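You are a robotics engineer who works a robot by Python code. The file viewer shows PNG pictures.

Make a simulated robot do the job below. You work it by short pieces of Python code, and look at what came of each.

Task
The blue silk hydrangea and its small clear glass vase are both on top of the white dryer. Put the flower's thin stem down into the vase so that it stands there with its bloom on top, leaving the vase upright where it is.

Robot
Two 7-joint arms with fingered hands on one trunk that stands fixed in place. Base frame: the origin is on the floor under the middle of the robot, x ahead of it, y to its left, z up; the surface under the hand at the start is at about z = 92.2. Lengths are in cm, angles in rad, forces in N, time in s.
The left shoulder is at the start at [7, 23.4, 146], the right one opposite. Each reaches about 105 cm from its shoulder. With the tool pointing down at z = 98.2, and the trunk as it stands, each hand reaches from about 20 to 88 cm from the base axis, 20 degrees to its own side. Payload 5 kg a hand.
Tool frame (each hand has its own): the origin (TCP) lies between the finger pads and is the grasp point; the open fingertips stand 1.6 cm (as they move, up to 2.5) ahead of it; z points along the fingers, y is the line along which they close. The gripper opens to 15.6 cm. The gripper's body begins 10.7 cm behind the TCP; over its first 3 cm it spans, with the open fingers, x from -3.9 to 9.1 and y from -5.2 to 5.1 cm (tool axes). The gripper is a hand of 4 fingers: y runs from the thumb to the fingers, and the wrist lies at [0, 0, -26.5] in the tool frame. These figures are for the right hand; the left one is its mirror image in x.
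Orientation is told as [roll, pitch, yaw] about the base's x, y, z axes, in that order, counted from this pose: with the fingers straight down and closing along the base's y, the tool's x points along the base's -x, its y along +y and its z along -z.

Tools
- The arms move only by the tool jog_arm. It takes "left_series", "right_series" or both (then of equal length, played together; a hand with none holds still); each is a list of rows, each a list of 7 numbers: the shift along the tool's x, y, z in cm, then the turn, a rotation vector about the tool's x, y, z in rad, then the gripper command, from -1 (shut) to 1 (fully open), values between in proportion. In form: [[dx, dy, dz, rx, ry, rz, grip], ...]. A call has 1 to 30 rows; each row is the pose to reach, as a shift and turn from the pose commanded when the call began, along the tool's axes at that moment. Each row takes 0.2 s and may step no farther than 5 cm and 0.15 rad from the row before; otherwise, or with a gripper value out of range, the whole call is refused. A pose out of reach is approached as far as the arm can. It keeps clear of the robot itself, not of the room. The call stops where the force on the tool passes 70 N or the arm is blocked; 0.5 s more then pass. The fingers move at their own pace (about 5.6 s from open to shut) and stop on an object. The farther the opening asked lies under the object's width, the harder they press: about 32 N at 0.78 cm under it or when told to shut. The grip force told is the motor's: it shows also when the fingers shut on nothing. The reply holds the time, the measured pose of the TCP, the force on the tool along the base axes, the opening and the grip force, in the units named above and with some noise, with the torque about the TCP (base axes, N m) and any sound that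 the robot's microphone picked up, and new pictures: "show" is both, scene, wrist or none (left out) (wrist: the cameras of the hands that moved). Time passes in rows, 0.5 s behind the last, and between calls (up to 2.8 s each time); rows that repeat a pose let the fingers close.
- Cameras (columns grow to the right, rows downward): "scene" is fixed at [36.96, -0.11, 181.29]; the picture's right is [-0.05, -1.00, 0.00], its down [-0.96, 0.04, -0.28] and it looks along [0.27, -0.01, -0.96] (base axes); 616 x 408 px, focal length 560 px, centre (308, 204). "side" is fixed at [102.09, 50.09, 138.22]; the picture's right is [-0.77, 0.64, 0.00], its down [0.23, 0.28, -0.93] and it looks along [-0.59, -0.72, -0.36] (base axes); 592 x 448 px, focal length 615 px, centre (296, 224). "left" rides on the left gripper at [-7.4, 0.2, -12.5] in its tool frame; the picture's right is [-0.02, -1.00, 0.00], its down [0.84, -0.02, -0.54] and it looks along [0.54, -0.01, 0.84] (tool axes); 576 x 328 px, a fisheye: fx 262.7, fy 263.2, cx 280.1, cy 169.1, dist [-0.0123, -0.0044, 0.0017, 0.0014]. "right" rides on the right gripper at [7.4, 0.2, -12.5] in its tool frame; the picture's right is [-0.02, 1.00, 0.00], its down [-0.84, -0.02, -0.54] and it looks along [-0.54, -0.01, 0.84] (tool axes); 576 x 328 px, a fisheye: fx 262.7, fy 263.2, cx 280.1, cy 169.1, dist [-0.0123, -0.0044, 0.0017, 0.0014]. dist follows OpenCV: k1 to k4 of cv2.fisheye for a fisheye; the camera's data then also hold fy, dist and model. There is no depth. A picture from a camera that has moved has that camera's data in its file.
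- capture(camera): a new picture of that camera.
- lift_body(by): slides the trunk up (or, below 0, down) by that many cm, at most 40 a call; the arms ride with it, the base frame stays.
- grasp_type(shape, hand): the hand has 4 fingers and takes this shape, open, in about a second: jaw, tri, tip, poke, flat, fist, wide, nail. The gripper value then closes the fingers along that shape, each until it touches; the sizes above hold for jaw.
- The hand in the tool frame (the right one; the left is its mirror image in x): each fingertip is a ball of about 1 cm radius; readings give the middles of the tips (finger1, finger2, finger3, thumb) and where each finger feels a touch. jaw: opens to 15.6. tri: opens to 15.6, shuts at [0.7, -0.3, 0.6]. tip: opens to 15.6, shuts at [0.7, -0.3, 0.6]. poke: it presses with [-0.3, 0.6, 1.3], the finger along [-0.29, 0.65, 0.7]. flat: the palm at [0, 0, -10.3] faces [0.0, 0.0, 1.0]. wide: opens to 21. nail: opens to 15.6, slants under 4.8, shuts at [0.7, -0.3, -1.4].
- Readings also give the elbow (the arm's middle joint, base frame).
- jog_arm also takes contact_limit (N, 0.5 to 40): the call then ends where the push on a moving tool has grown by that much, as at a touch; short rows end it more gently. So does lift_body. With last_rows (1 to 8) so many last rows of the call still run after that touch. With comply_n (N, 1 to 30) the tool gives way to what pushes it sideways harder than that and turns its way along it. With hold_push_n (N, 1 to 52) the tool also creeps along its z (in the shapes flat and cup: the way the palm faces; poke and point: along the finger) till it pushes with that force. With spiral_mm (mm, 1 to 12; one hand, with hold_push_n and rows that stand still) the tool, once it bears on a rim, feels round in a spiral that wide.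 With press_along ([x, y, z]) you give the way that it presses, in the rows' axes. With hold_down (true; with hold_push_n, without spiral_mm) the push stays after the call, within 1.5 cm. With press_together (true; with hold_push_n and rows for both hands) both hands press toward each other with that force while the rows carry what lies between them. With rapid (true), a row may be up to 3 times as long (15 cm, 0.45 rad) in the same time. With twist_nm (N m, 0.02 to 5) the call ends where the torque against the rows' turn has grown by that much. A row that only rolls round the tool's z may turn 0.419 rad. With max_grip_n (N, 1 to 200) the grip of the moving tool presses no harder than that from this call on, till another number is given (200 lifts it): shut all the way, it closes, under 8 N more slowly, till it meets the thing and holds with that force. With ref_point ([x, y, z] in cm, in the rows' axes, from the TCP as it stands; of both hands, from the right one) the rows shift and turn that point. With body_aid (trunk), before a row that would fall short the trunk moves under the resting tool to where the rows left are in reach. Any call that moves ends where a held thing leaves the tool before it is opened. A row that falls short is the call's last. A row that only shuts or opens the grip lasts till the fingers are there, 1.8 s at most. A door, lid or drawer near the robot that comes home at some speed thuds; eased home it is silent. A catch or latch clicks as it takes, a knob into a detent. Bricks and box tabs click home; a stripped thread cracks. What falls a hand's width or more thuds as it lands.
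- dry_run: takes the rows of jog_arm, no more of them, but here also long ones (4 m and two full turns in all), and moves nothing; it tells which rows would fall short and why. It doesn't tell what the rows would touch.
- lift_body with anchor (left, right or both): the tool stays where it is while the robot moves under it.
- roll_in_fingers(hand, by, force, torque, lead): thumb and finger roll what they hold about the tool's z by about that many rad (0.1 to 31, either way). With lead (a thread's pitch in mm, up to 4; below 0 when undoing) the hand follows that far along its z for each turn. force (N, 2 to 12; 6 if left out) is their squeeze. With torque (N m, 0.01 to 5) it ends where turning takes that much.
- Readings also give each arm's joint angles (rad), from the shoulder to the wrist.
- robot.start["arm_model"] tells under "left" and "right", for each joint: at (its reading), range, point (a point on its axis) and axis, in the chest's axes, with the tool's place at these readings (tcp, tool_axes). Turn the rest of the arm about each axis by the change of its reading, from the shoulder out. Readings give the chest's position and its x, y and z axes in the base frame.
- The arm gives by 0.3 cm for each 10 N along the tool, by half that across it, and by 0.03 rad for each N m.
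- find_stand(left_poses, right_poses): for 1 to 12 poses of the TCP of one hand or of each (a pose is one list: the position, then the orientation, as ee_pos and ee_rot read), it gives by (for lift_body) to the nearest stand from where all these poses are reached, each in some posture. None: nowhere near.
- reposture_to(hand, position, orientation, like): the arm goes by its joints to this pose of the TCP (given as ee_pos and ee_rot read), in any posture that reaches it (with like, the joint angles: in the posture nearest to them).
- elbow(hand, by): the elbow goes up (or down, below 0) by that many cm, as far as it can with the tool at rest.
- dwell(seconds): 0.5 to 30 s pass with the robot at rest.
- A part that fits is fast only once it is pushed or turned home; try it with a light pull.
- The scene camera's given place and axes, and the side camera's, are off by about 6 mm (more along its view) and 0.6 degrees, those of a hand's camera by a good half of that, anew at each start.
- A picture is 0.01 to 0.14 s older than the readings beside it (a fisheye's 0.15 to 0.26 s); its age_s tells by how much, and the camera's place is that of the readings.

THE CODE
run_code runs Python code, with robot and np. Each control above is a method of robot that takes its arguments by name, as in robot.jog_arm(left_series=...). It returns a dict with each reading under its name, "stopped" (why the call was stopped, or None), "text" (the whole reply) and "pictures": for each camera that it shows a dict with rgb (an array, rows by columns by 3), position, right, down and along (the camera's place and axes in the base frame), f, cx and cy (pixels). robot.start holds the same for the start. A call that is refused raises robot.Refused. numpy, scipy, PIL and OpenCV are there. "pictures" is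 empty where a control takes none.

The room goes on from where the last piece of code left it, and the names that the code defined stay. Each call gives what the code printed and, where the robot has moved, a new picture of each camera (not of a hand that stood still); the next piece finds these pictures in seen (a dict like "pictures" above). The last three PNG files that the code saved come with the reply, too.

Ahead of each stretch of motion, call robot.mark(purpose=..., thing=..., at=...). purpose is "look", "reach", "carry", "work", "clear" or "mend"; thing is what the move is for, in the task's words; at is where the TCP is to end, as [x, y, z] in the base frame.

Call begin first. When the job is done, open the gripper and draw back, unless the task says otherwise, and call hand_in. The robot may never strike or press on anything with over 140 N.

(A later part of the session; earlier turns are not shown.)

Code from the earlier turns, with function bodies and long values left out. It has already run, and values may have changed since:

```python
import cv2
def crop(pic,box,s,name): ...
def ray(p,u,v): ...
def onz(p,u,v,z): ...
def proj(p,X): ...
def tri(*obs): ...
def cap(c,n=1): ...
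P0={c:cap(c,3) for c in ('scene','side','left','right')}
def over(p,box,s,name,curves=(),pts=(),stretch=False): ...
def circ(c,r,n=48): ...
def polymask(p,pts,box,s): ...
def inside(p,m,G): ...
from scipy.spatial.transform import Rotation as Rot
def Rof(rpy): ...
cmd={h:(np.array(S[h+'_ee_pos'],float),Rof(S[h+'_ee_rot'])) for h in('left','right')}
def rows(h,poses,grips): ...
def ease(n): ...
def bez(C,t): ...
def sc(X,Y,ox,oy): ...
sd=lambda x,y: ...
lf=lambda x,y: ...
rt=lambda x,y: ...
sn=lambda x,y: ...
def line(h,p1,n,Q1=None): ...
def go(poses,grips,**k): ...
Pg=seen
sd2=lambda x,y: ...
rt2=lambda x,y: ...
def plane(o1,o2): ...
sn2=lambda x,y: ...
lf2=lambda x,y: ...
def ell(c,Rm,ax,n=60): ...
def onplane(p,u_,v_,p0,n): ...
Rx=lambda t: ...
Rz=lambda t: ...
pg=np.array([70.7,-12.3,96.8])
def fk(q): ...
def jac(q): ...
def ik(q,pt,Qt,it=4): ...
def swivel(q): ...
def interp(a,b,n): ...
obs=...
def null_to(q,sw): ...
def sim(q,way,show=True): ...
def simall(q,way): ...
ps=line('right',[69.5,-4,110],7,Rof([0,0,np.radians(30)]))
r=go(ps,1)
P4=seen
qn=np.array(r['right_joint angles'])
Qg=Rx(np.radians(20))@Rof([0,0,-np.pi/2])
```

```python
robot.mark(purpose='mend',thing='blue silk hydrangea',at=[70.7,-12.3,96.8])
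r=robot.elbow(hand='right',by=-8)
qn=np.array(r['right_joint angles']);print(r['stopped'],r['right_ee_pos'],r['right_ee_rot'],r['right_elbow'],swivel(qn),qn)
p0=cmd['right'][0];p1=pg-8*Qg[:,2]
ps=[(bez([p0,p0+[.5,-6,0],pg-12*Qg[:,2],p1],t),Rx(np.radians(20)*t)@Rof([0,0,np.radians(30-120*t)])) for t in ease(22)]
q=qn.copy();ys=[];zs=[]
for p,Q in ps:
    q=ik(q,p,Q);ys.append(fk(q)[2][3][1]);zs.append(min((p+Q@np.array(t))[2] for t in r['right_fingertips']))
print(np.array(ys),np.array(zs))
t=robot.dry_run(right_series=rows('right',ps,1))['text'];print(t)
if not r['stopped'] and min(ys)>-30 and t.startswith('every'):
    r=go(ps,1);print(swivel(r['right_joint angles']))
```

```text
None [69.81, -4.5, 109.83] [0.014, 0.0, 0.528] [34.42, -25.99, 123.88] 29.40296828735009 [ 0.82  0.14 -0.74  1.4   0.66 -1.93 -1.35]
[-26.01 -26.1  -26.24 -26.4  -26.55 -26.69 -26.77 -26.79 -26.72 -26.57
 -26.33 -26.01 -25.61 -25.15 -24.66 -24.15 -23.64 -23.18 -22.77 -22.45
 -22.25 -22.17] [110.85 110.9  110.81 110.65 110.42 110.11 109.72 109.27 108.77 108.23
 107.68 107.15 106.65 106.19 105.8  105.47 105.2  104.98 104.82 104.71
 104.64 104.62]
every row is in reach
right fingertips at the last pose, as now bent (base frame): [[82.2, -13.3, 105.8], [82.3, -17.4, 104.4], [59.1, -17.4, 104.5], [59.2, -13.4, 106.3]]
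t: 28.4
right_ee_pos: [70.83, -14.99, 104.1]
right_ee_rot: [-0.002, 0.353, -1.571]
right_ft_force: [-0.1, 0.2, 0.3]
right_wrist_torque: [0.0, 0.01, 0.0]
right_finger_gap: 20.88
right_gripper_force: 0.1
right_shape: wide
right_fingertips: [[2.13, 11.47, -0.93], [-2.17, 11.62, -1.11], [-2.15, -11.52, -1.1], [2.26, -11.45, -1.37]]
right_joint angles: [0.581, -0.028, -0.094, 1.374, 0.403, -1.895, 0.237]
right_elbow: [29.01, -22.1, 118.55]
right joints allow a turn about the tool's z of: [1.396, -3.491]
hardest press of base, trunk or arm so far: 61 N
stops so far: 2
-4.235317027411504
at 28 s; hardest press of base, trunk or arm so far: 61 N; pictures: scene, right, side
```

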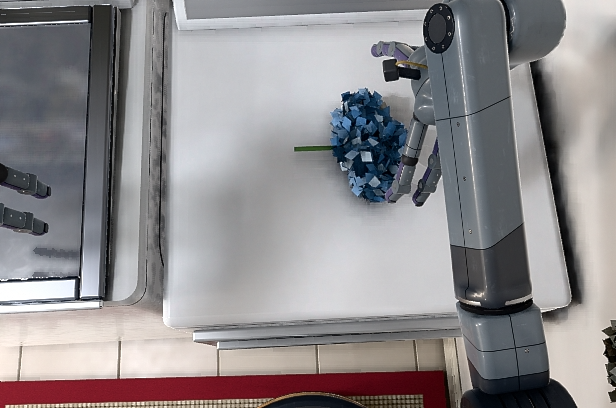

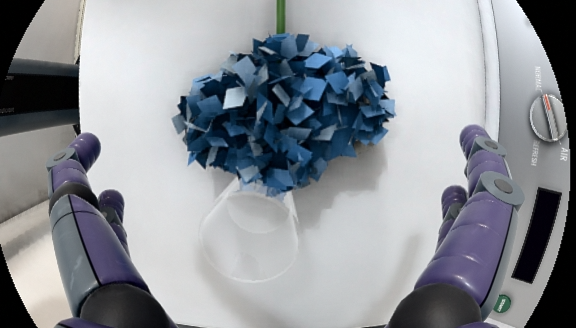

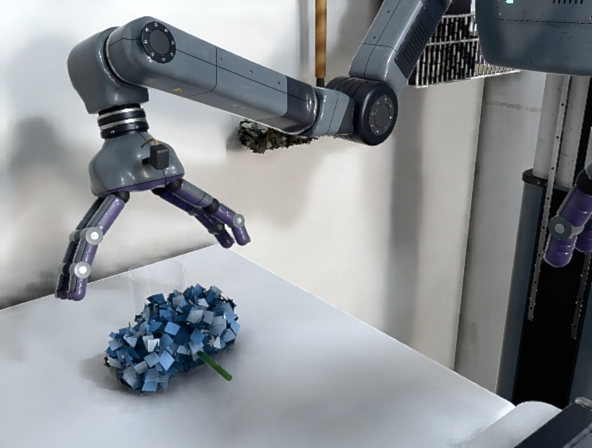

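```python
P5={c:cap(c,2) for c in ('scene','side','right')}
grid=[np.array([[x,y,96.6] for y in np.arange(-20,-4,.25)]) for x in (62,64,70.6,77.2,79.2)]+[np.array([[x,y,96.6] for x in np.arange(60,82,.25)]) for y in (-7.5,-12.5,-17.5)]
over(P5['right'],(150,0,420,220),4,'a.png',grid)
over(P5['scene'],(285,75,425,215),7,'b.png',grid)
```

```text
at 28 s; hardest press of base, trunk or arm so far: 61 N; pictures: a.png, b.png
```

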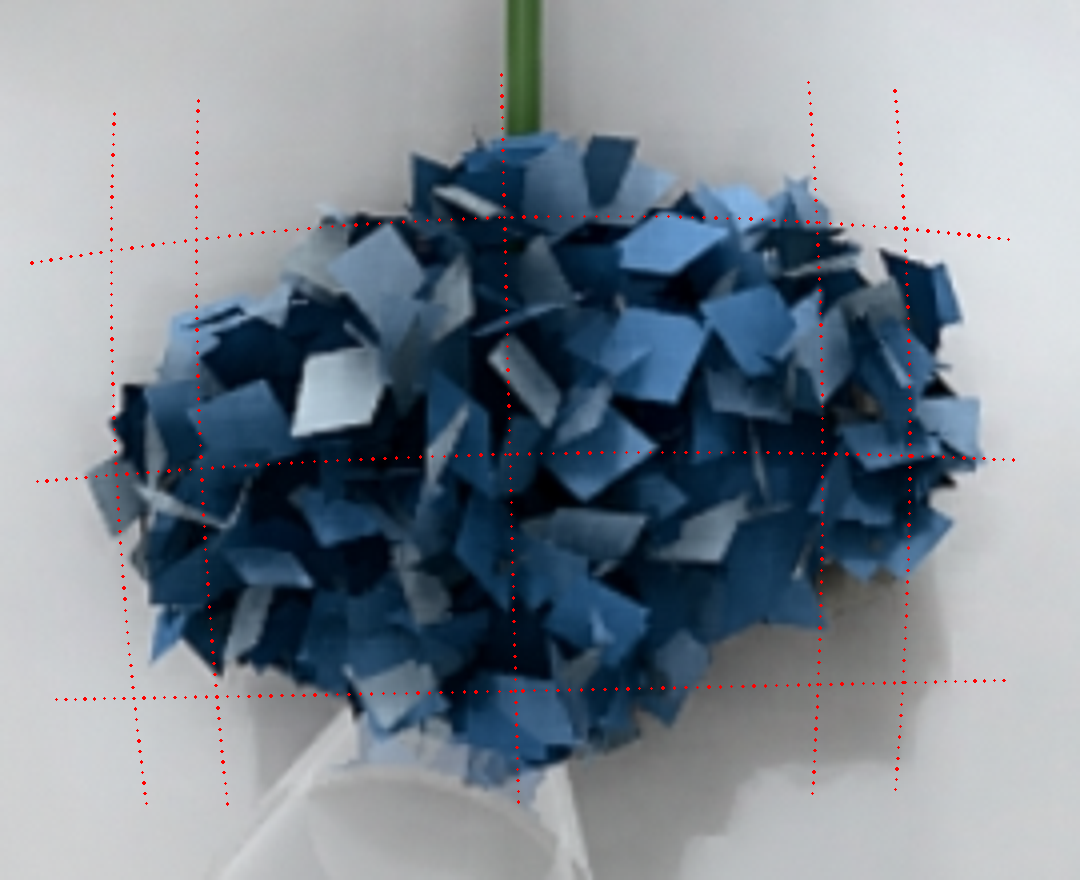

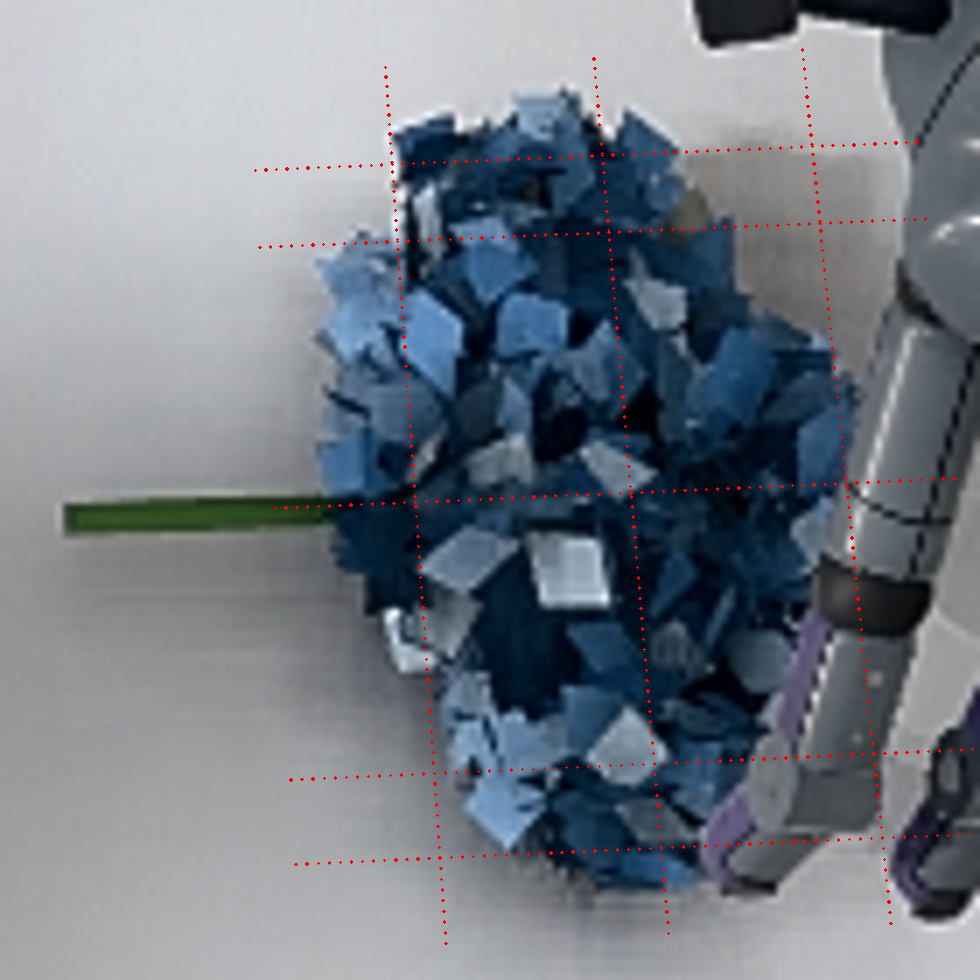

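```python
pg=np.array([71.0,-12.2,96.4])
robot.mark(purpose='mend',thing='blue silk hydrangea',at=pg.tolist())
r=go(line('right',pg,8),1,contact_limit=4)
```

```text
t: 32.6
right_ee_pos: [71.06, -12.09, 96.68]
right_ee_rot: [-0.004, 0.353, -1.572]
right_ft_force: [0.3, -0.8, 0.7]
right_wrist_torque: [-0.02, 0.03, -0.02]
right_finger_gap: 20.88
right_gripper_force: 0.0
right_shape: wide
right_fingertips: [[2.13, 11.47, -0.93], [-2.17, 11.62, -1.11], [-2.15, -11.52, -1.1], [2.26, -11.45, -1.37]]
right_touch: [-, -, [-2.43, -8.56, -4.6], -]
right_joint angles: [0.552, -0.047, -0.14, 1.239, 0.387, -1.728, 0.218]
right_elbow: [27.77, -21.16, 117.72]
right joints allow a turn about the tool's z of: [1.396, -3.491]
hardest press of base, trunk or arm so far: 61 N
stops so far: 2
stopped in row 8 (right hand): the force on the tool changed by as much as was asked; the commanded pose now lies on the row's line, as far along as the tool got
at 33 s; hardest press of base, trunk or arm so far: 61 N; pictures: scene, right, side
```

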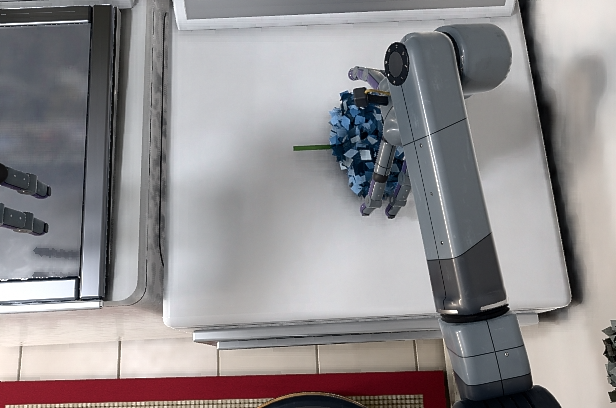

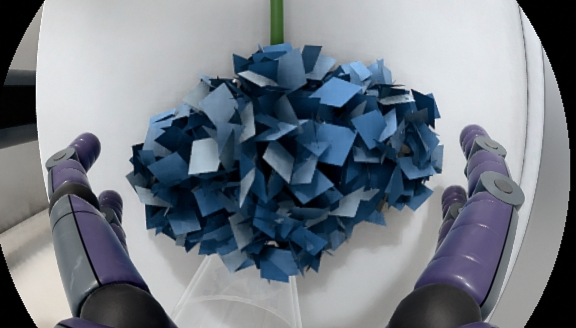

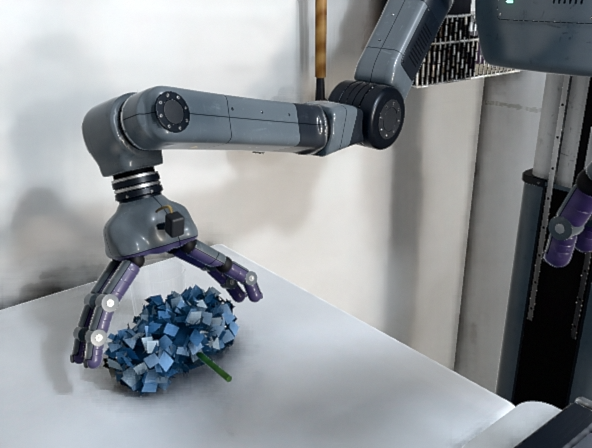

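```python
cmd['right']=(pg-0.27*Qg[:,2],Qg)
p1=np.array([70.95,-12.45,98.0])
robot.mark(purpose='mend',thing='blue silk hydrangea',at=p1.tolist())
ps=line('right',p1,3)+[(p1,Qg)]*3
r=go(ps,[1,.97,.92,-1,-1,-1],max_grip_n=14)
def sample(n):
    for i in range(n):
        s=robot.capture(camera='side')
        print({k:s.get(k) for k in ('t','right_finger_gap','right_gripper_force','right_ft_force','right_touch')})
sample(6)
```

```text
t: 36.1
right_ee_pos: [71.03, -12.42, 98.01]
right_ee_rot: [-0.005, 0.358, -1.573]
right_ft_force: [-0.5, -0.6, 3.8]
right_mean force: [0.43, -0.8, 3.28]
right_wrist_torque: [0.18, -0.02, 0.02]
right_finger_gap: 14.66
right_gripper_force: 14.3
right_shape: wide
right_fingertips: [[2.22, 8.16, 0.63], [-2.11, 8.54, 0.42], [-2.28, -8.67, 0.29], [2.16, -8.45, 0.57]]
right_touch: [[2.26, 7.37, 0.14], [-2.28, 7.35, -3.19], [-2.29, -7.58, -3.01], [2.22, -7.75, -0.25]]
right_joint angles: [0.557, -0.045, -0.131, 1.262, 0.393, -1.761, 0.223]
right_elbow: [28.2, -21.62, 117.84]
right joints allow a turn about the tool's z of: [1.396, -3.491]
hardest press of base, trunk or arm so far: 61 N
stops so far: 2
{'t': None, 'right_finger_gap': None, 'right_gripper_force': None, 'right_ft_force': None, 'right_touch': None}
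{'t': None, 'right_finger_gap': None, 'right_gripper_force': None, 'right_ft_force': None, 'right_touch': None}
{'t': None, 'right_finger_gap': None, 'right_gripper_force': None, 'right_ft_force': None, 'right_touch': None}
{'t': None, 'right_finger_gap': None, 'right_gripper_force': None, 'right_ft_force': None, 'right_touch': None}
{'t': None, 'right_finger_gap': None, 'right_gripper_force': None, 'right_ft_force': None, 'right_touch': None}
{'t': None, 'right_finger_gap': None, 'right_gripper_force': None, 'right_ft_force': None, 'right_touch': None}
at 36 s; hardest press of base, trunk or arm so far: 61 N; pictures: scene, right, side
```

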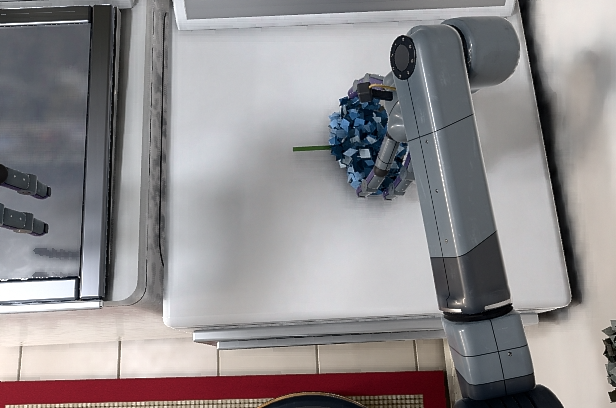

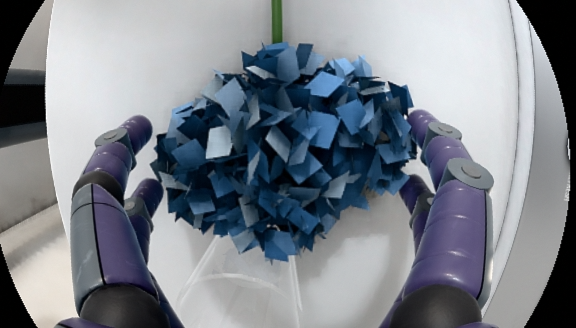

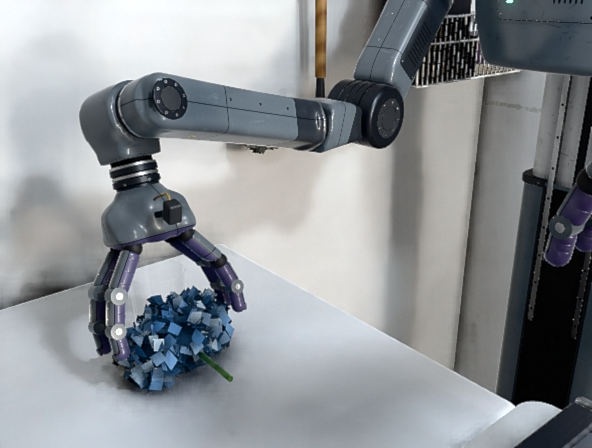

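```python
P6=seen
p1=cmd['right'][0]+[0,1,3]
robot.mark(purpose='carry',thing='blue silk hydrangea',at=[68.4,-21.4,106.5])
ps=line('right',p1,6)+[(p1,Qg)]*3
r=go(ps,-1)
```

```text
t: 38.4
right_ee_pos: [70.77, -11.51, 100.98]
right_ee_rot: [-0.006, 0.353, -1.572]
right_ft_force: [-0.2, -0.3, -1.1]
right_mean force: [0.16, 0.1, -0.33]
right_wrist_torque: [-0.01, 0.02, 0.02]
right_finger_gap: 11.72
right_gripper_force: 14.0
right_shape: wide
right_fingertips: [[2.25, 6.13, 0.74], [-2.21, 6.22, 1.07], [-2.19, -6.54, 0.94], [2.19, -6.48, 0.8]]
right_touch: [[2.27, 5.34, 0.8], [-2.22, 5.42, 1.05], [-2.18, -5.72, 0.95], [2.18, -5.78, 0.41]]
right_joint angles: [0.565, -0.063, -0.136, 1.316, 0.382, -1.817, 0.257]
right_elbow: [28.38, -20.66, 118.4]
right joints allow a turn about the tool's z of: [1.222, -3.665]
hardest press of base, trunk or arm so far: 61 N
stops so far: 2
at 38 s; hardest press of base, trunk or arm so far: 61 N; pictures: scene, right, side
```

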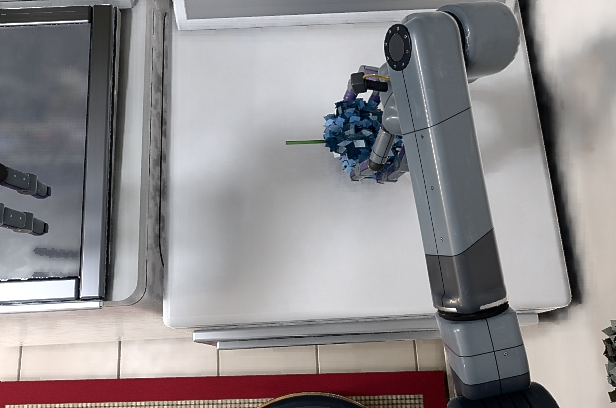

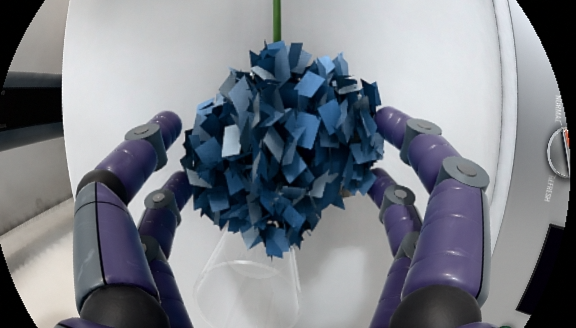

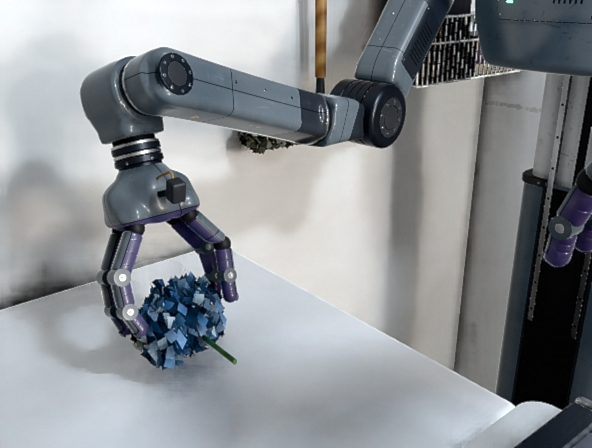

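```python
P7=seen
for i in range(2):
    s=robot.dwell(seconds=0.5)
    print({k:s.get(k) for k in ('t','stopped','right_finger_gap','right_gripper_force','right_mean force','right_fingertips','right_touch')})
```

```text
{'t': 38.9, 'stopped': None, 'right_finger_gap': 11.04, 'right_gripper_force': 14.1, 'right_mean force': [0.2, -0.15, -0.58], 'right_fingertips': [[2.21, 5.81, 0.78], [-2.17, 5.94, 1.07], [-2.2, -6.29, 0.88], [2.16, -6.18, 0.68]], 'right_touch': [[2.19, 5.09, 0.75], [-2.22, 5.1, 0.99], [-2.2, -5.45, 0.9], [2.2, -5.47, 0.41]]}
{'t': 39.4, 'stopped': None, 'right_finger_gap': 10.84, 'right_gripper_force': 14.5, 'right_mean force': [0.07, -0.28, -0.49], 'right_fingertips': [[2.25, 5.68, 0.87], [-2.18, 5.88, 0.99], [-2.19, -6.19, 0.92], [2.27, -6.04, 0.77]], 'right_touch': [[2.19, 4.99, 0.77], [-2.19, 5.03, 1.09], [-2.2, -5.45, 0.94], [2.11, -5.41, 0.22]]}
at 39 s; hardest press of base, trunk or arm so far: 61 N; pictures: scene, right, side
```

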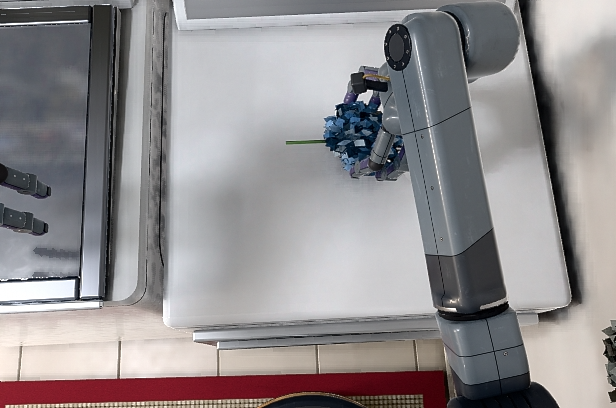

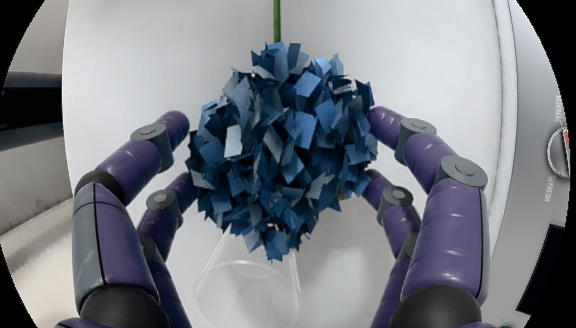

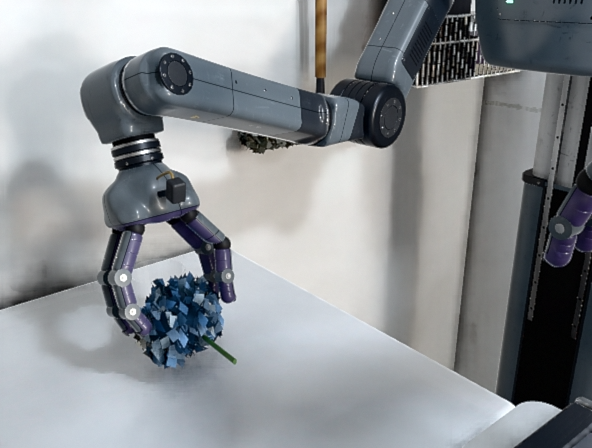

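```python
def green(p,box):
    a=p['rgb'][box[1]:box[3],box[0]:box[2]].astype(int)
    m=((a[...,1]-a[...,2]>14)&(a[...,1]-a[...,0]>8)).astype(np.uint8)
    n,l,st,_=cv2.connectedComponentsWithStats(m)
    if n<2: return None
    ys,xs=np.nonzero(l==1+np.argmax(st[1:,4]));X=np.stack([xs+box[0],ys+box[1]],1).astype(float)
    c=X.mean(0);d=np.linalg.svd(X-c)[2][0];t=(X-c)@d
    return c+d*t.min(),c+d*t.max()
P8=seen
gs=green(P8['side'],(190,320,260,390));gn=green(P8['scene'],(270,125,330,160));gr=green(P8['right'],(250,0,310,60));print(gs,gn,gr)
ts=max(gs,key=lambda q:q[0]);tn=min(gn,key=lambda q:q[0])
tip,e=tri((P8['side'],*(ts-[1.5,1.2])),(P8['scene'],*tn));print(tip,e)
pl_=[plane((P8[c],*g_[0]),(P8[c],*g_[1])) for c,g_ in(('side',gs),('scene',gn),('right',gr))]
N=np.array([n for _,n in pl_]);u=np.linalg.svd(N)[2][-1];u*=np.sign(u[1]);print(u,N@u)
tip=tip-pl_[2][1]*((tip-pl_[2][0])@pl_[2][1])*.7
pm=np.array(s['right_ee_pos']);Qm=Rof(s['right_ee_rot'])
tipT=Qm.T@(tip-pm);uT=Qm.T@u;print(tip,tipT,uT)
Qf=Rz(np.radians(45))@Rx(-np.pi/2)@Qg
w=Qf@uT;Qf=Rot.from_rotvec(np.cross(w,[0,0,-1.])).as_matrix()@Qf;print(Qf,Qf@uT,Qf@tipT)
p0=cmd['right'][0];pmid=np.array([69,-8,112.5]);rv=Rot.from_matrix(Qf@Qg.T).as_rotvec()
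ps=[(bez([p0,p0+[0,3.5,6],pmid],t),Rot.from_rotvec(rv*t).as_matrix()@Qg) for t in ease(24)]
q=np.array(s['right_joint angles'])
for i,(p,Q) in enumerate(ps):
    q=ik(q,p,Q)
    if i%3==2: print(p,'tip',p+Q@tipT,'elbow',fk(q)[2][3],round(swivel(q)),q)
print(robot.dry_run(right_series=rows('right',ps,-1))['text'])
for sw in (15,8):
    qq=null_to(q,sw);print(sw,fk(qq)[2][3]);sim(qq,[(np.array([68.4,-21.4,117]),Qf),(np.array([68.4,-21.4,106]),Qf)])
```

```text
(array([204.06, 336.92]), array([235.82, 362.22])) (array([285.93, 142.63]), array([322.99, 140.84])) (array([276.  ,  -0.01]), array([276.09,  41.  ]))
[70.58  1.67 99.57] [0.16, 0.16]
[ 0.01  1.   -0.01] [ 0.   -0.01  0.01]
[70.85  1.67 99.56] [11.86  0.09  5.89] [0.93 0.01 0.36]
[[-0.26  0.71  0.66]
 [ 0.25  0.71 -0.66]
 [-0.93 -0.01 -0.36]] [ 0. -0. -1.] [  0.89  -0.91 -13.18]
[ 70.95 -11.16 101.51] tip [70.73  1.88 99.21] elbow [ 28.39 -20.61 118.  ] -3 [ 0.56 -0.06 -0.19  1.34  0.34 -1.82  0.26]
[ 70.9  -10.44 102.86] tip [70.02  1.99 98.39] elbow [ 28.11 -20.55 117.8 ] 1 [ 0.55 -0.05 -0.31  1.39  0.23 -1.82  0.26]
[ 70.75  -9.59 104.75] tip [69.27  1.32 97.39] elbow [ 27.94 -20.85 117.64] 8 [ 0.55 -0.03 -0.49  1.43  0.07 -1.84  0.25]
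[ 70.46  -8.84 106.88] tip [68.85 -0.49 96.72] elbow [ 27.99 -21.65 117.62] 16 [ 0.57  0.01 -0.7   1.46 -0.1  -1.85  0.23]
[ 70.04  -8.32 108.97] tip [68.89 -3.17 96.82] elbow [ 28.21 -22.91 117.74] 24 [ 0.59  0.06 -0.89  1.46 -0.26 -1.87  0.2 ]
[ 69.56  -8.07 110.77] tip [69.27 -5.98 97.7 ] elbow [ 28.48 -24.43 117.96] 32 [ 0.61  0.11 -1.06  1.46 -0.4  -1.88  0.16]
[ 69.16  -8.   112.03] tip [69.7  -8.1  98.79] elbow [ 28.7  -25.78 118.22] 37 [ 0.63  0.15 -1.17  1.46 -0.5  -1.88  0.13]
[ 69.   -8.  112.5] tip [69.89 -8.91 99.32] elbow [ 28.79 -26.36 118.34] 39 [ 0.63  0.17 -1.21  1.46 -0.54 -1.88  0.11]
every row is in reach
right fingertips at the last pose, as now bent (base frame): [[73.0, -3.9, 110.1], [74.4, -5.1, 114.1], [65.8, -13.5, 114.2], [64.7, -12.3, 110.1]]
15 [ 22.16 -20.18 114.23]
   [ 68.4 -21.4 117. ] elbow [ 19.33 -29.14 113.38] ax [ 0.58 -0.73  0.35] sw 21 q [ 0.29  0.23 -0.72  1.74 -0.84 -1.64 -0.24] ax6 [ 0.08 -0.4   0.91]
   [ 68.4 -21.4 106. ] elbow [ 17.12 -29.47 112.69] ax [ 0.63 -0.7   0.32] sw 22 q [ 0.23  0.24 -0.76  1.55 -0.88 -1.52 -0.02] ax6 [ 0.25 -0.26  0.93]
8 [ 20.23 -17.93 113.67]
   [ 68.4 -21.4 117. ] elbow [ 17.49 -25.95 112.34] ax [ 0.55 -0.8   0.23] sw 13 q [ 0.23  0.13 -0.63  1.73 -0.94 -1.56 -0.3 ] ax6 [ 0.04 -0.44  0.9 ]
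   [ 68.4 -21.4 106. ] elbow [ 15.33 -26.73 111.81] ax [ 0.58 -0.78  0.22] sw 14 q [ 0.17  0.15 -0.66  1.54 -0.98 -1.45 -0.07] ax6 [ 0.21 -0.29  0.93]
at 39 s; hardest press of base, trunk or arm so far: 61 N; pictures: scene, side
```

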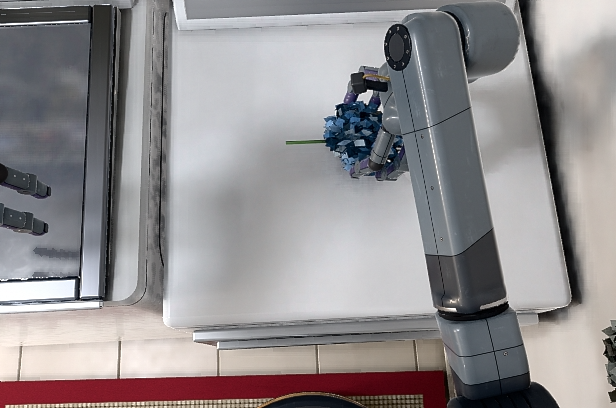

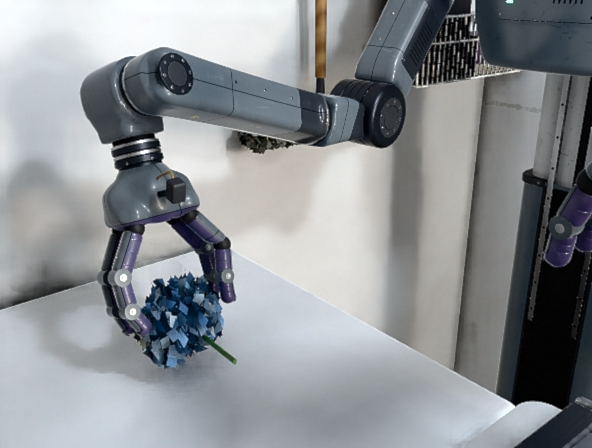

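```python
pmid=np.array([68.3,-7.5,113.5])
ps=[(bez([p0,p0+[0,6,6],pmid],t),Rot.from_rotvec(rv*t).as_matrix()@Qg) for t in ease(24)]
robot.mark(purpose='carry',thing='blue silk hydrangea',at=[67.5,-20.5,107.3])
r=go(ps,-1);print(swivel(r['right_joint angles']))
```

```text
t: 44.5
right_ee_pos: [68.3, -7.57, 113.38]
right_ee_rot: [-0.007, -1.197, -0.782]
right_ft_force: [-1.1, -0.5, 0.4]
right_wrist_torque: [0.02, -0.01, -0.03]
right_finger_gap: 10.58
right_gripper_force: 14.4
right_shape: wide
right_fingertips: [[2.2, 5.56, 0.79], [-2.2, 5.75, 1.08], [-2.18, -6.11, 0.9], [2.13, -5.95, 0.79]]
right_touch: [[2.16, 4.79, 0.76], [-2.22, 4.95, 0.95], [-2.13, -5.28, 0.85], [2.2, -5.3, 0.27]]
right_joint angles: [0.63, 0.164, -1.197, 1.487, -0.546, -1.897, 0.101]
right_elbow: [28.65, -26.08, 118.31]
right joints allow a turn about the tool's z of: [3.142, -4.014]
hardest press of base, trunk or arm so far: 61 N
stops so far: 2
37.98570770079314
at 45 s; hardest press of base, trunk or arm so far: 61 N; pictures: scene, right, side
```

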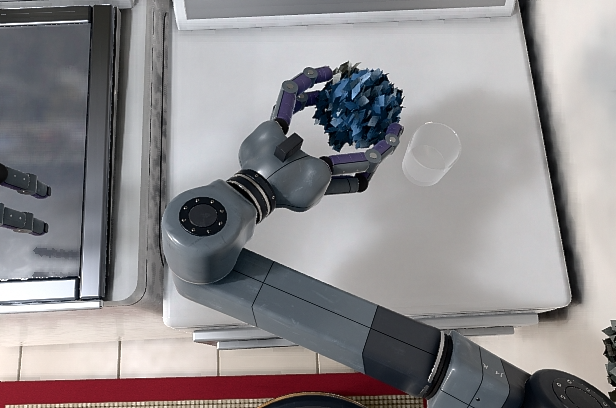

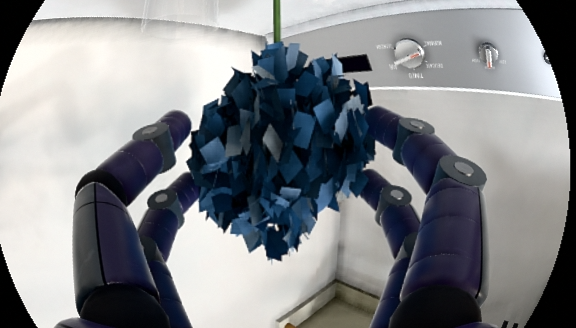

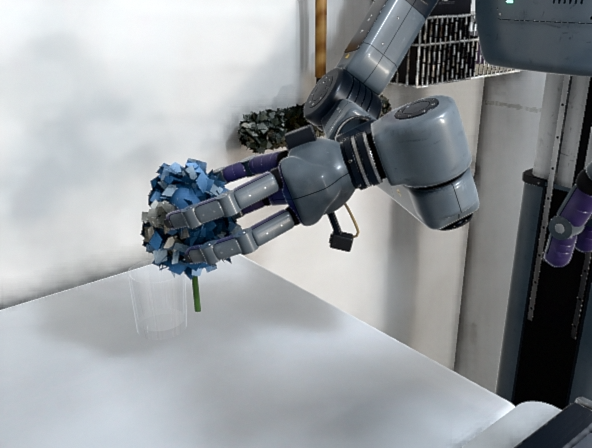

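```python
pm=np.array(r['right_ee_pos']);Qm=Rof(r['right_ee_rot'])
print(proj(seen['side'],pm+Qm@tipT),green(seen['side'],(180,270,220,320)))
qn=np.array(r['right_joint angles']);by=fk(null_to(qn,14))[2][3][2]-fk(qn)[2][3][2];print(by)
VC=np.array([68.35,-21.4])
off=Qf@tipT
goal=np.r_[VC-off[:2],103.6-off[2]]
robot.mark(purpose='carry',thing='blue silk hydrangea',at=[67.5,-20.5,107.3])
r=robot.elbow(hand='right',by=float(by))
qn=np.array(r['right_joint angles']);print(r['stopped'],r['right_ee_pos'],r['right_elbow'],swivel(qn),r['right_finger_gap'])
p0=cmd['right'][0]
ps=[(bez([p0,p0+[0,-3,4],goal+[0,3,1],goal],t),Qf) for t in ease(14)]
q=sim(qn,[ps[6],ps[-1]])
if not r['stopped'] and fk(q)[2][3][1]>-31:
    r=go(ps,-1)
```

```text
[[198.86 316.8 ]] (array([194.58, 276.95]), array([197.64, 311.12]))
-4.096411750767828
None [68.3, -7.55, 113.36] [23.58, -21.28, 115.14] 20.290089570129407 10.58
   [ 67.88 -13.99 117.02] elbow [ 22.66 -26.37 114.46] ax [ 0.67 -0.63  0.39] sw 23 q [ 0.4   0.16 -0.88  1.65 -0.82 -1.76 -0.16] ax6 [ 0.14 -0.36  0.92]
   [ 67.46 -20.49 116.78] elbow [ 20.43 -31.1  114.24] ax [ 0.62 -0.66  0.42] sw 26 q [ 0.33  0.29 -0.81  1.76 -0.78 -1.71 -0.18] ax6 [ 0.13 -0.37  0.92]
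at 46 s; hardest press of base, trunk or arm so far: 61 N; pictures: scene, side
```

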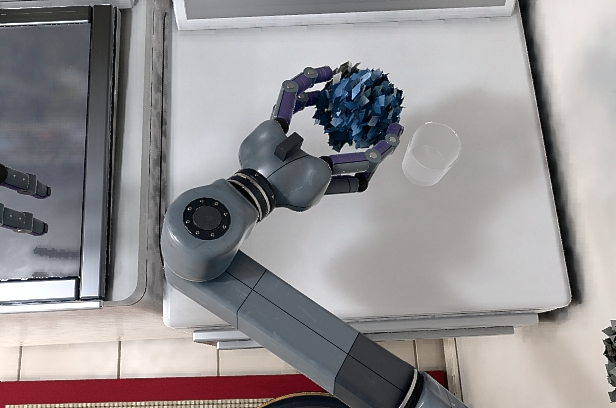

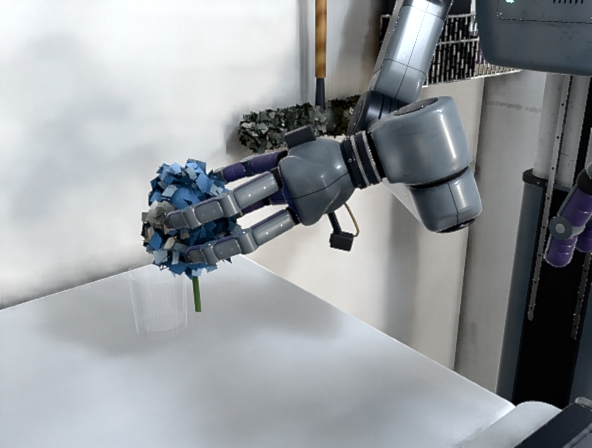

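```python
for z in (108,112,116): print([onz(P0['scene'],*q_,z) for q_ in((604,345),(612,322),(612,385))])
for y in (-37,-40,-43): print(y,[onplane(P4['side'],*q_,np.array([0,y,0]),np.array([0,1.,0])) for q_ in((238,135),(392,108),(315,102),(315,140),(320,60))])
_,_,pts,axs=fk(qn)
def cyl(c,ax,rad,h):
    e1=np.cross(ax,[0,0,1.]);e1/=np.linalg.norm(e1);e2=np.cross(ax,e1);t=np.linspace(0,2*np.pi,40)
    return [c+ax*k+rad*(np.outer(np.cos(t),e1)+np.outer(np.sin(t),e2)) for k in h]
q5=[0.581,-0.028,-0.094,1.374,0.403,-1.895,0.237];_,_,p5,a5=fk(q5)
over(P5['side'],(230,30,440,180),5,'a.png',cyl(p5[3],a5[3],5.5,(-6,6)))
_,_,p1_,a1_=fk(obs[2])
over(Pg['scene'],(430,200,616,408),4,'b.png',cyl(p1_[3],a1_[3],5.5,(-6,6)))
over(P0['scene'],(560,290,616,408),7,'c.png')
```

```text
[array([ 37.56, -37.74, 108.  ]), array([ 40.35, -39.31, 108.  ]), array([ 32.72, -37.8 , 108.  ])]
[array([ 37.52, -35.68, 112.  ]), array([ 40.16, -37.17, 112.  ]), array([ 32.95, -35.75, 112.  ])]
[array([ 37.49, -33.63, 116.  ]), array([ 39.98, -35.03, 116.  ]), array([ 33.18, -33.69, 116.  ])]
-37 [array([ 43.01, -37.  , 113.76]), array([  3.69, -37.  , 113.7 ]), array([ 25.35, -37.  , 117.43]), array([ 25.24, -37.  , 110.14]), array([ 24.24, -37.  , 125.03])]
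-40 [array([ 40.97, -40.  , 112.92]), array([  0.3 , -40.  , 112.85]), array([ 22.7 , -40.  , 116.72]), array([ 22.59, -40.  , 109.17]), array([ 21.55, -40.  , 124.57])]
-43 [array([ 38.94, -43.  , 112.08]), array([ -3.09, -43.  , 112.01]), array([ 20.06, -43.  , 116.  ]), array([ 19.94, -43.  , 108.21]), array([ 18.87, -43.  , 124.12])]
at 46 s; hardest press of base, trunk or arm so far: 61 N; pictures: a.png, b.png, c.png
```

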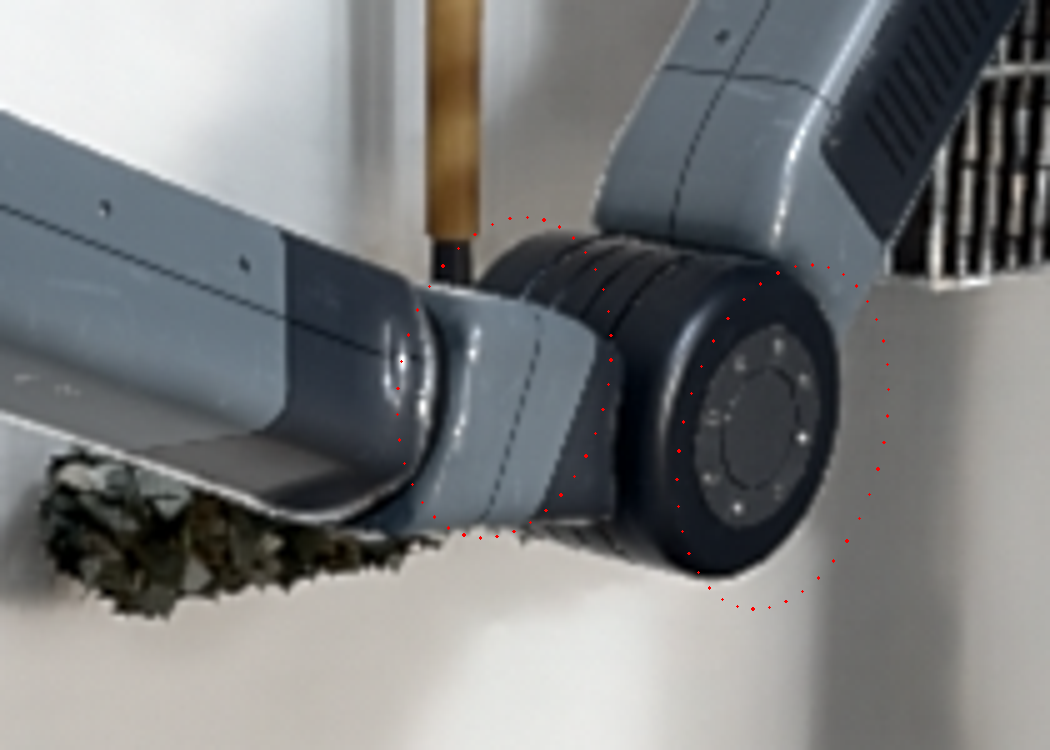

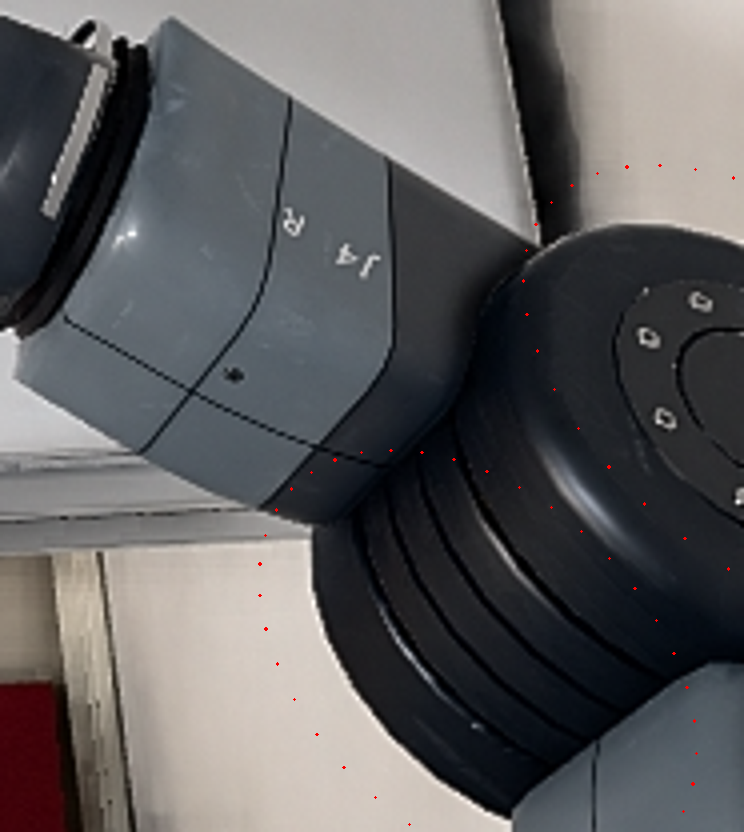

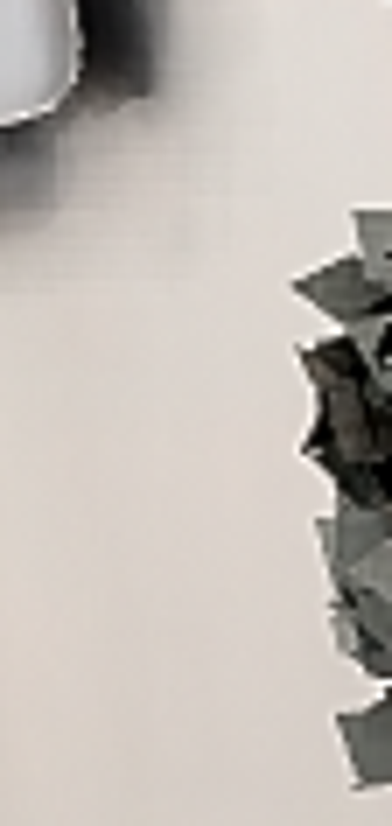

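```python
for dphi in (-15,-22,-28,-35):
    Q2=Rz(np.radians(dphi))@Qf;off=Q2@tipT;g_=np.r_[VC-off[:2],116.2];print(dphi)
    e_=g_-[0,0,9]
    sim(qn,[(g_,Q2),(e_,Q2),(e_-9*Q2[:,2],Q2)])
```

```text
-15
   [ 67.72 -20.28 116.2 ] elbow [ 24.01 -25.51 115.09] ax [ 0.61 -0.7   0.38] sw 22 q [ 0.44  0.13 -0.79  1.52 -0.84 -1.88 -0.08] ax6 [ 0.12 -0.34  0.93]
   [ 67.72 -20.28 107.2 ] elbow [ 22.14 -25.21 114.12] ax [ 0.65 -0.68  0.35] sw 21 q [ 0.38  0.12 -0.82  1.37 -0.84 -1.78  0.09] ax6 [ 0.26 -0.26  0.93]
   [ 63.54 -12.99 110.4 ] elbow [ 21.72 -21.57 113.92] ax [ 0.72 -0.63  0.3 ] sw 17 q [ 0.37  0.02 -0.89  1.41 -0.9  -1.92  0.06] ax6 [ 0.24 -0.27  0.93]
-22
   [ 67.86 -20.22 116.2 ] elbow [ 25.74 -23.1  116.04] ax [ 0.59 -0.72  0.37] sw 20 q [ 0.49  0.06 -0.77  1.4  -0.86 -1.95 -0.03] ax6 [ 0.12 -0.34  0.93]
   [ 67.86 -20.22 107.2 ] elbow [ 23.98 -22.55 115.01] ax [ 0.63 -0.7   0.33] sw 19 q [ 0.44  0.04 -0.79  1.24 -0.84 -1.86  0.14] ax6 [ 0.28 -0.27  0.92]
   [ 64.6  -12.47 110.4 ] elbow [ 23.99 -18.42 115.4 ] ax [ 0.7  -0.65  0.28] sw 15 q [ 0.45 -0.07 -0.86  1.25 -0.9  -1.98  0.12] ax6 [ 0.26 -0.27  0.93]
-28
   [ 67.99 -20.17 116.2 ] elbow [ 27.24 -21.16 117.11] ax [ 0.58 -0.73  0.35] sw 18 q [ 0.54  0.   -0.75  1.29 -0.86 -2.01  0.02] ax6 [ 0.13 -0.33  0.93]
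   [ 67.99 -20.17 107.2 ] elbow [ 25.61 -20.36 116.11] ax [ 0.61 -0.72  0.31] sw 17 q [ 0.49 -0.02 -0.76  1.13 -0.84 -1.91  0.2 ] ax6 [ 0.3  -0.27  0.91]
   [ 65.55 -12.12 110.4 ] elbow [ 25.97 -15.84 117.14] ax [ 0.68 -0.68  0.27] sw 13 q [ 0.52 -0.15 -0.82  1.1  -0.88 -2.03  0.19] ax6 [ 0.29 -0.28  0.92]
-35
   [ 68.14 -20.14 116.2 ] elbow [ 28.99 -19.01 118.67] ax [ 0.56 -0.76  0.33] sw 16 q [ 0.61 -0.06 -0.71  1.15 -0.86 -2.07  0.09] ax6 [ 0.16 -0.33  0.93]
   [ 68.14 -20.14 107.2 ] elbow [ 27.61 -17.92 117.81] ax [ 0.59 -0.75  0.29] sw 14 q [ 0.56 -0.09 -0.72  0.97 -0.83 -1.96  0.27] ax6 [ 0.33 -0.29  0.9 ]
   [ 66.71 -11.85 110.4 ] elbow [ 28.39 -12.92 119.88] ax [ 0.66 -0.71  0.26] sw 10 q [ 0.62 -0.24 -0.76  0.89 -0.85 -2.06  0.28] ax6 [ 0.34 -0.29  0.89]
at 46 s; hardest press of base, trunk or arm so far: 61 N; pictures: none, as the robot has not moved
```

```python
Q2=Rz(np.radians(-20))@Qf;off=Q2@tipT;goal=np.r_[VC-off[:2],116.2]
p0=cmd['right'][0]
ps=[(bez([p0,p0+[0,-3,4],goal+[0,3,1],goal],t),Rz(np.radians(-20*t))@Qf) for t in ease(15)]
sim(qn,[ps[4],ps[7],ps[10],ps[-1]])
t=robot.dry_run(right_series=rows('right',ps,-1))['text'];print(t)
if t.startswith('every'):
    robot.mark(purpose='carry',thing='blue silk hydrangea',at=[67.8,-20.2,107.3])
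    r=go(ps,-1)
    over(robot.capture(camera='side')['pictures']['side'],(85,120,265,350),5,'a.png',[circ((*VC,101.4),3.85)],pts=[(*VC,103.6),(*VC,101.4)])
```

```text
[ 68.22 -10.46 115.81] elbow [ 24.42 -21.83 115.28] ax [ 0.7  -0.62  0.37] sw 21 q [ 0.46  0.03 -0.91  1.47 -0.85 -1.83 -0.08] ax6 [ 0.17 -0.32  0.93]
   [ 68.03 -14.6  116.8 ] elbow [ 24.79 -22.78 115.46] ax [ 0.66 -0.66  0.37] sw 21 q [ 0.47  0.05 -0.85  1.48 -0.86 -1.88 -0.08] ax6 [ 0.13 -0.34  0.93]
   [ 67.86 -18.35 116.64] elbow [ 24.99 -23.6  115.58] ax [ 0.62 -0.69  0.37] sw 21 q [ 0.47  0.07 -0.8   1.46 -0.86 -1.91 -0.07] ax6 [ 0.12 -0.34  0.93]
   [ 67.82 -20.23 116.2 ] elbow [ 25.23 -23.75 115.72] ax [ 0.6  -0.71  0.37] sw 21 q [ 0.48  0.08 -0.78  1.43 -0.85 -1.93 -0.04] ax6 [ 0.12 -0.34  0.93]
every row is in reach
right fingertips at the last pose, as now bent (base frame): [[72.9, -17.9, 113.7], [73.8, -19.4, 117.7], [63.1, -24.3, 117.8], [62.4, -22.8, 113.8]]
t: 49.0
right_ee_pos: [67.81, -20.27, 115.94]
right_ee_rot: [-0.024, -1.195, -1.109]
right_ft_force: [0.1, -0.2, -1.1]
right_wrist_torque: [-0.03, -0.01, -0.02]
right_finger_gap: 10.58
right_gripper_force: 14.3
right_shape: wide
right_fingertips: [[2.2, 5.56, 0.79], [-2.2, 5.75, 1.08], [-2.18, -6.11, 0.9], [2.13, -5.95, 0.79]]
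right_touch: [[2.14, 4.83, 0.81], [-2.24, 4.88, 0.98], [-2.25, -5.31, 0.99], [2.18, -5.21, 0.26]]
right_joint angles: [0.367, -0.089, -0.572, 1.41, -1.098, -1.782, -0.138]
right_elbow: [22.26, -18.5, 114.25]
right joints allow a turn about the tool's z of: [0.524, -2.967]
hardest press of base, trunk or arm so far: 61 N
stops so far: 2
at 49 s; hardest press of base, trunk or arm so far: 61 N; pictures: scene, right, side, a.png
```

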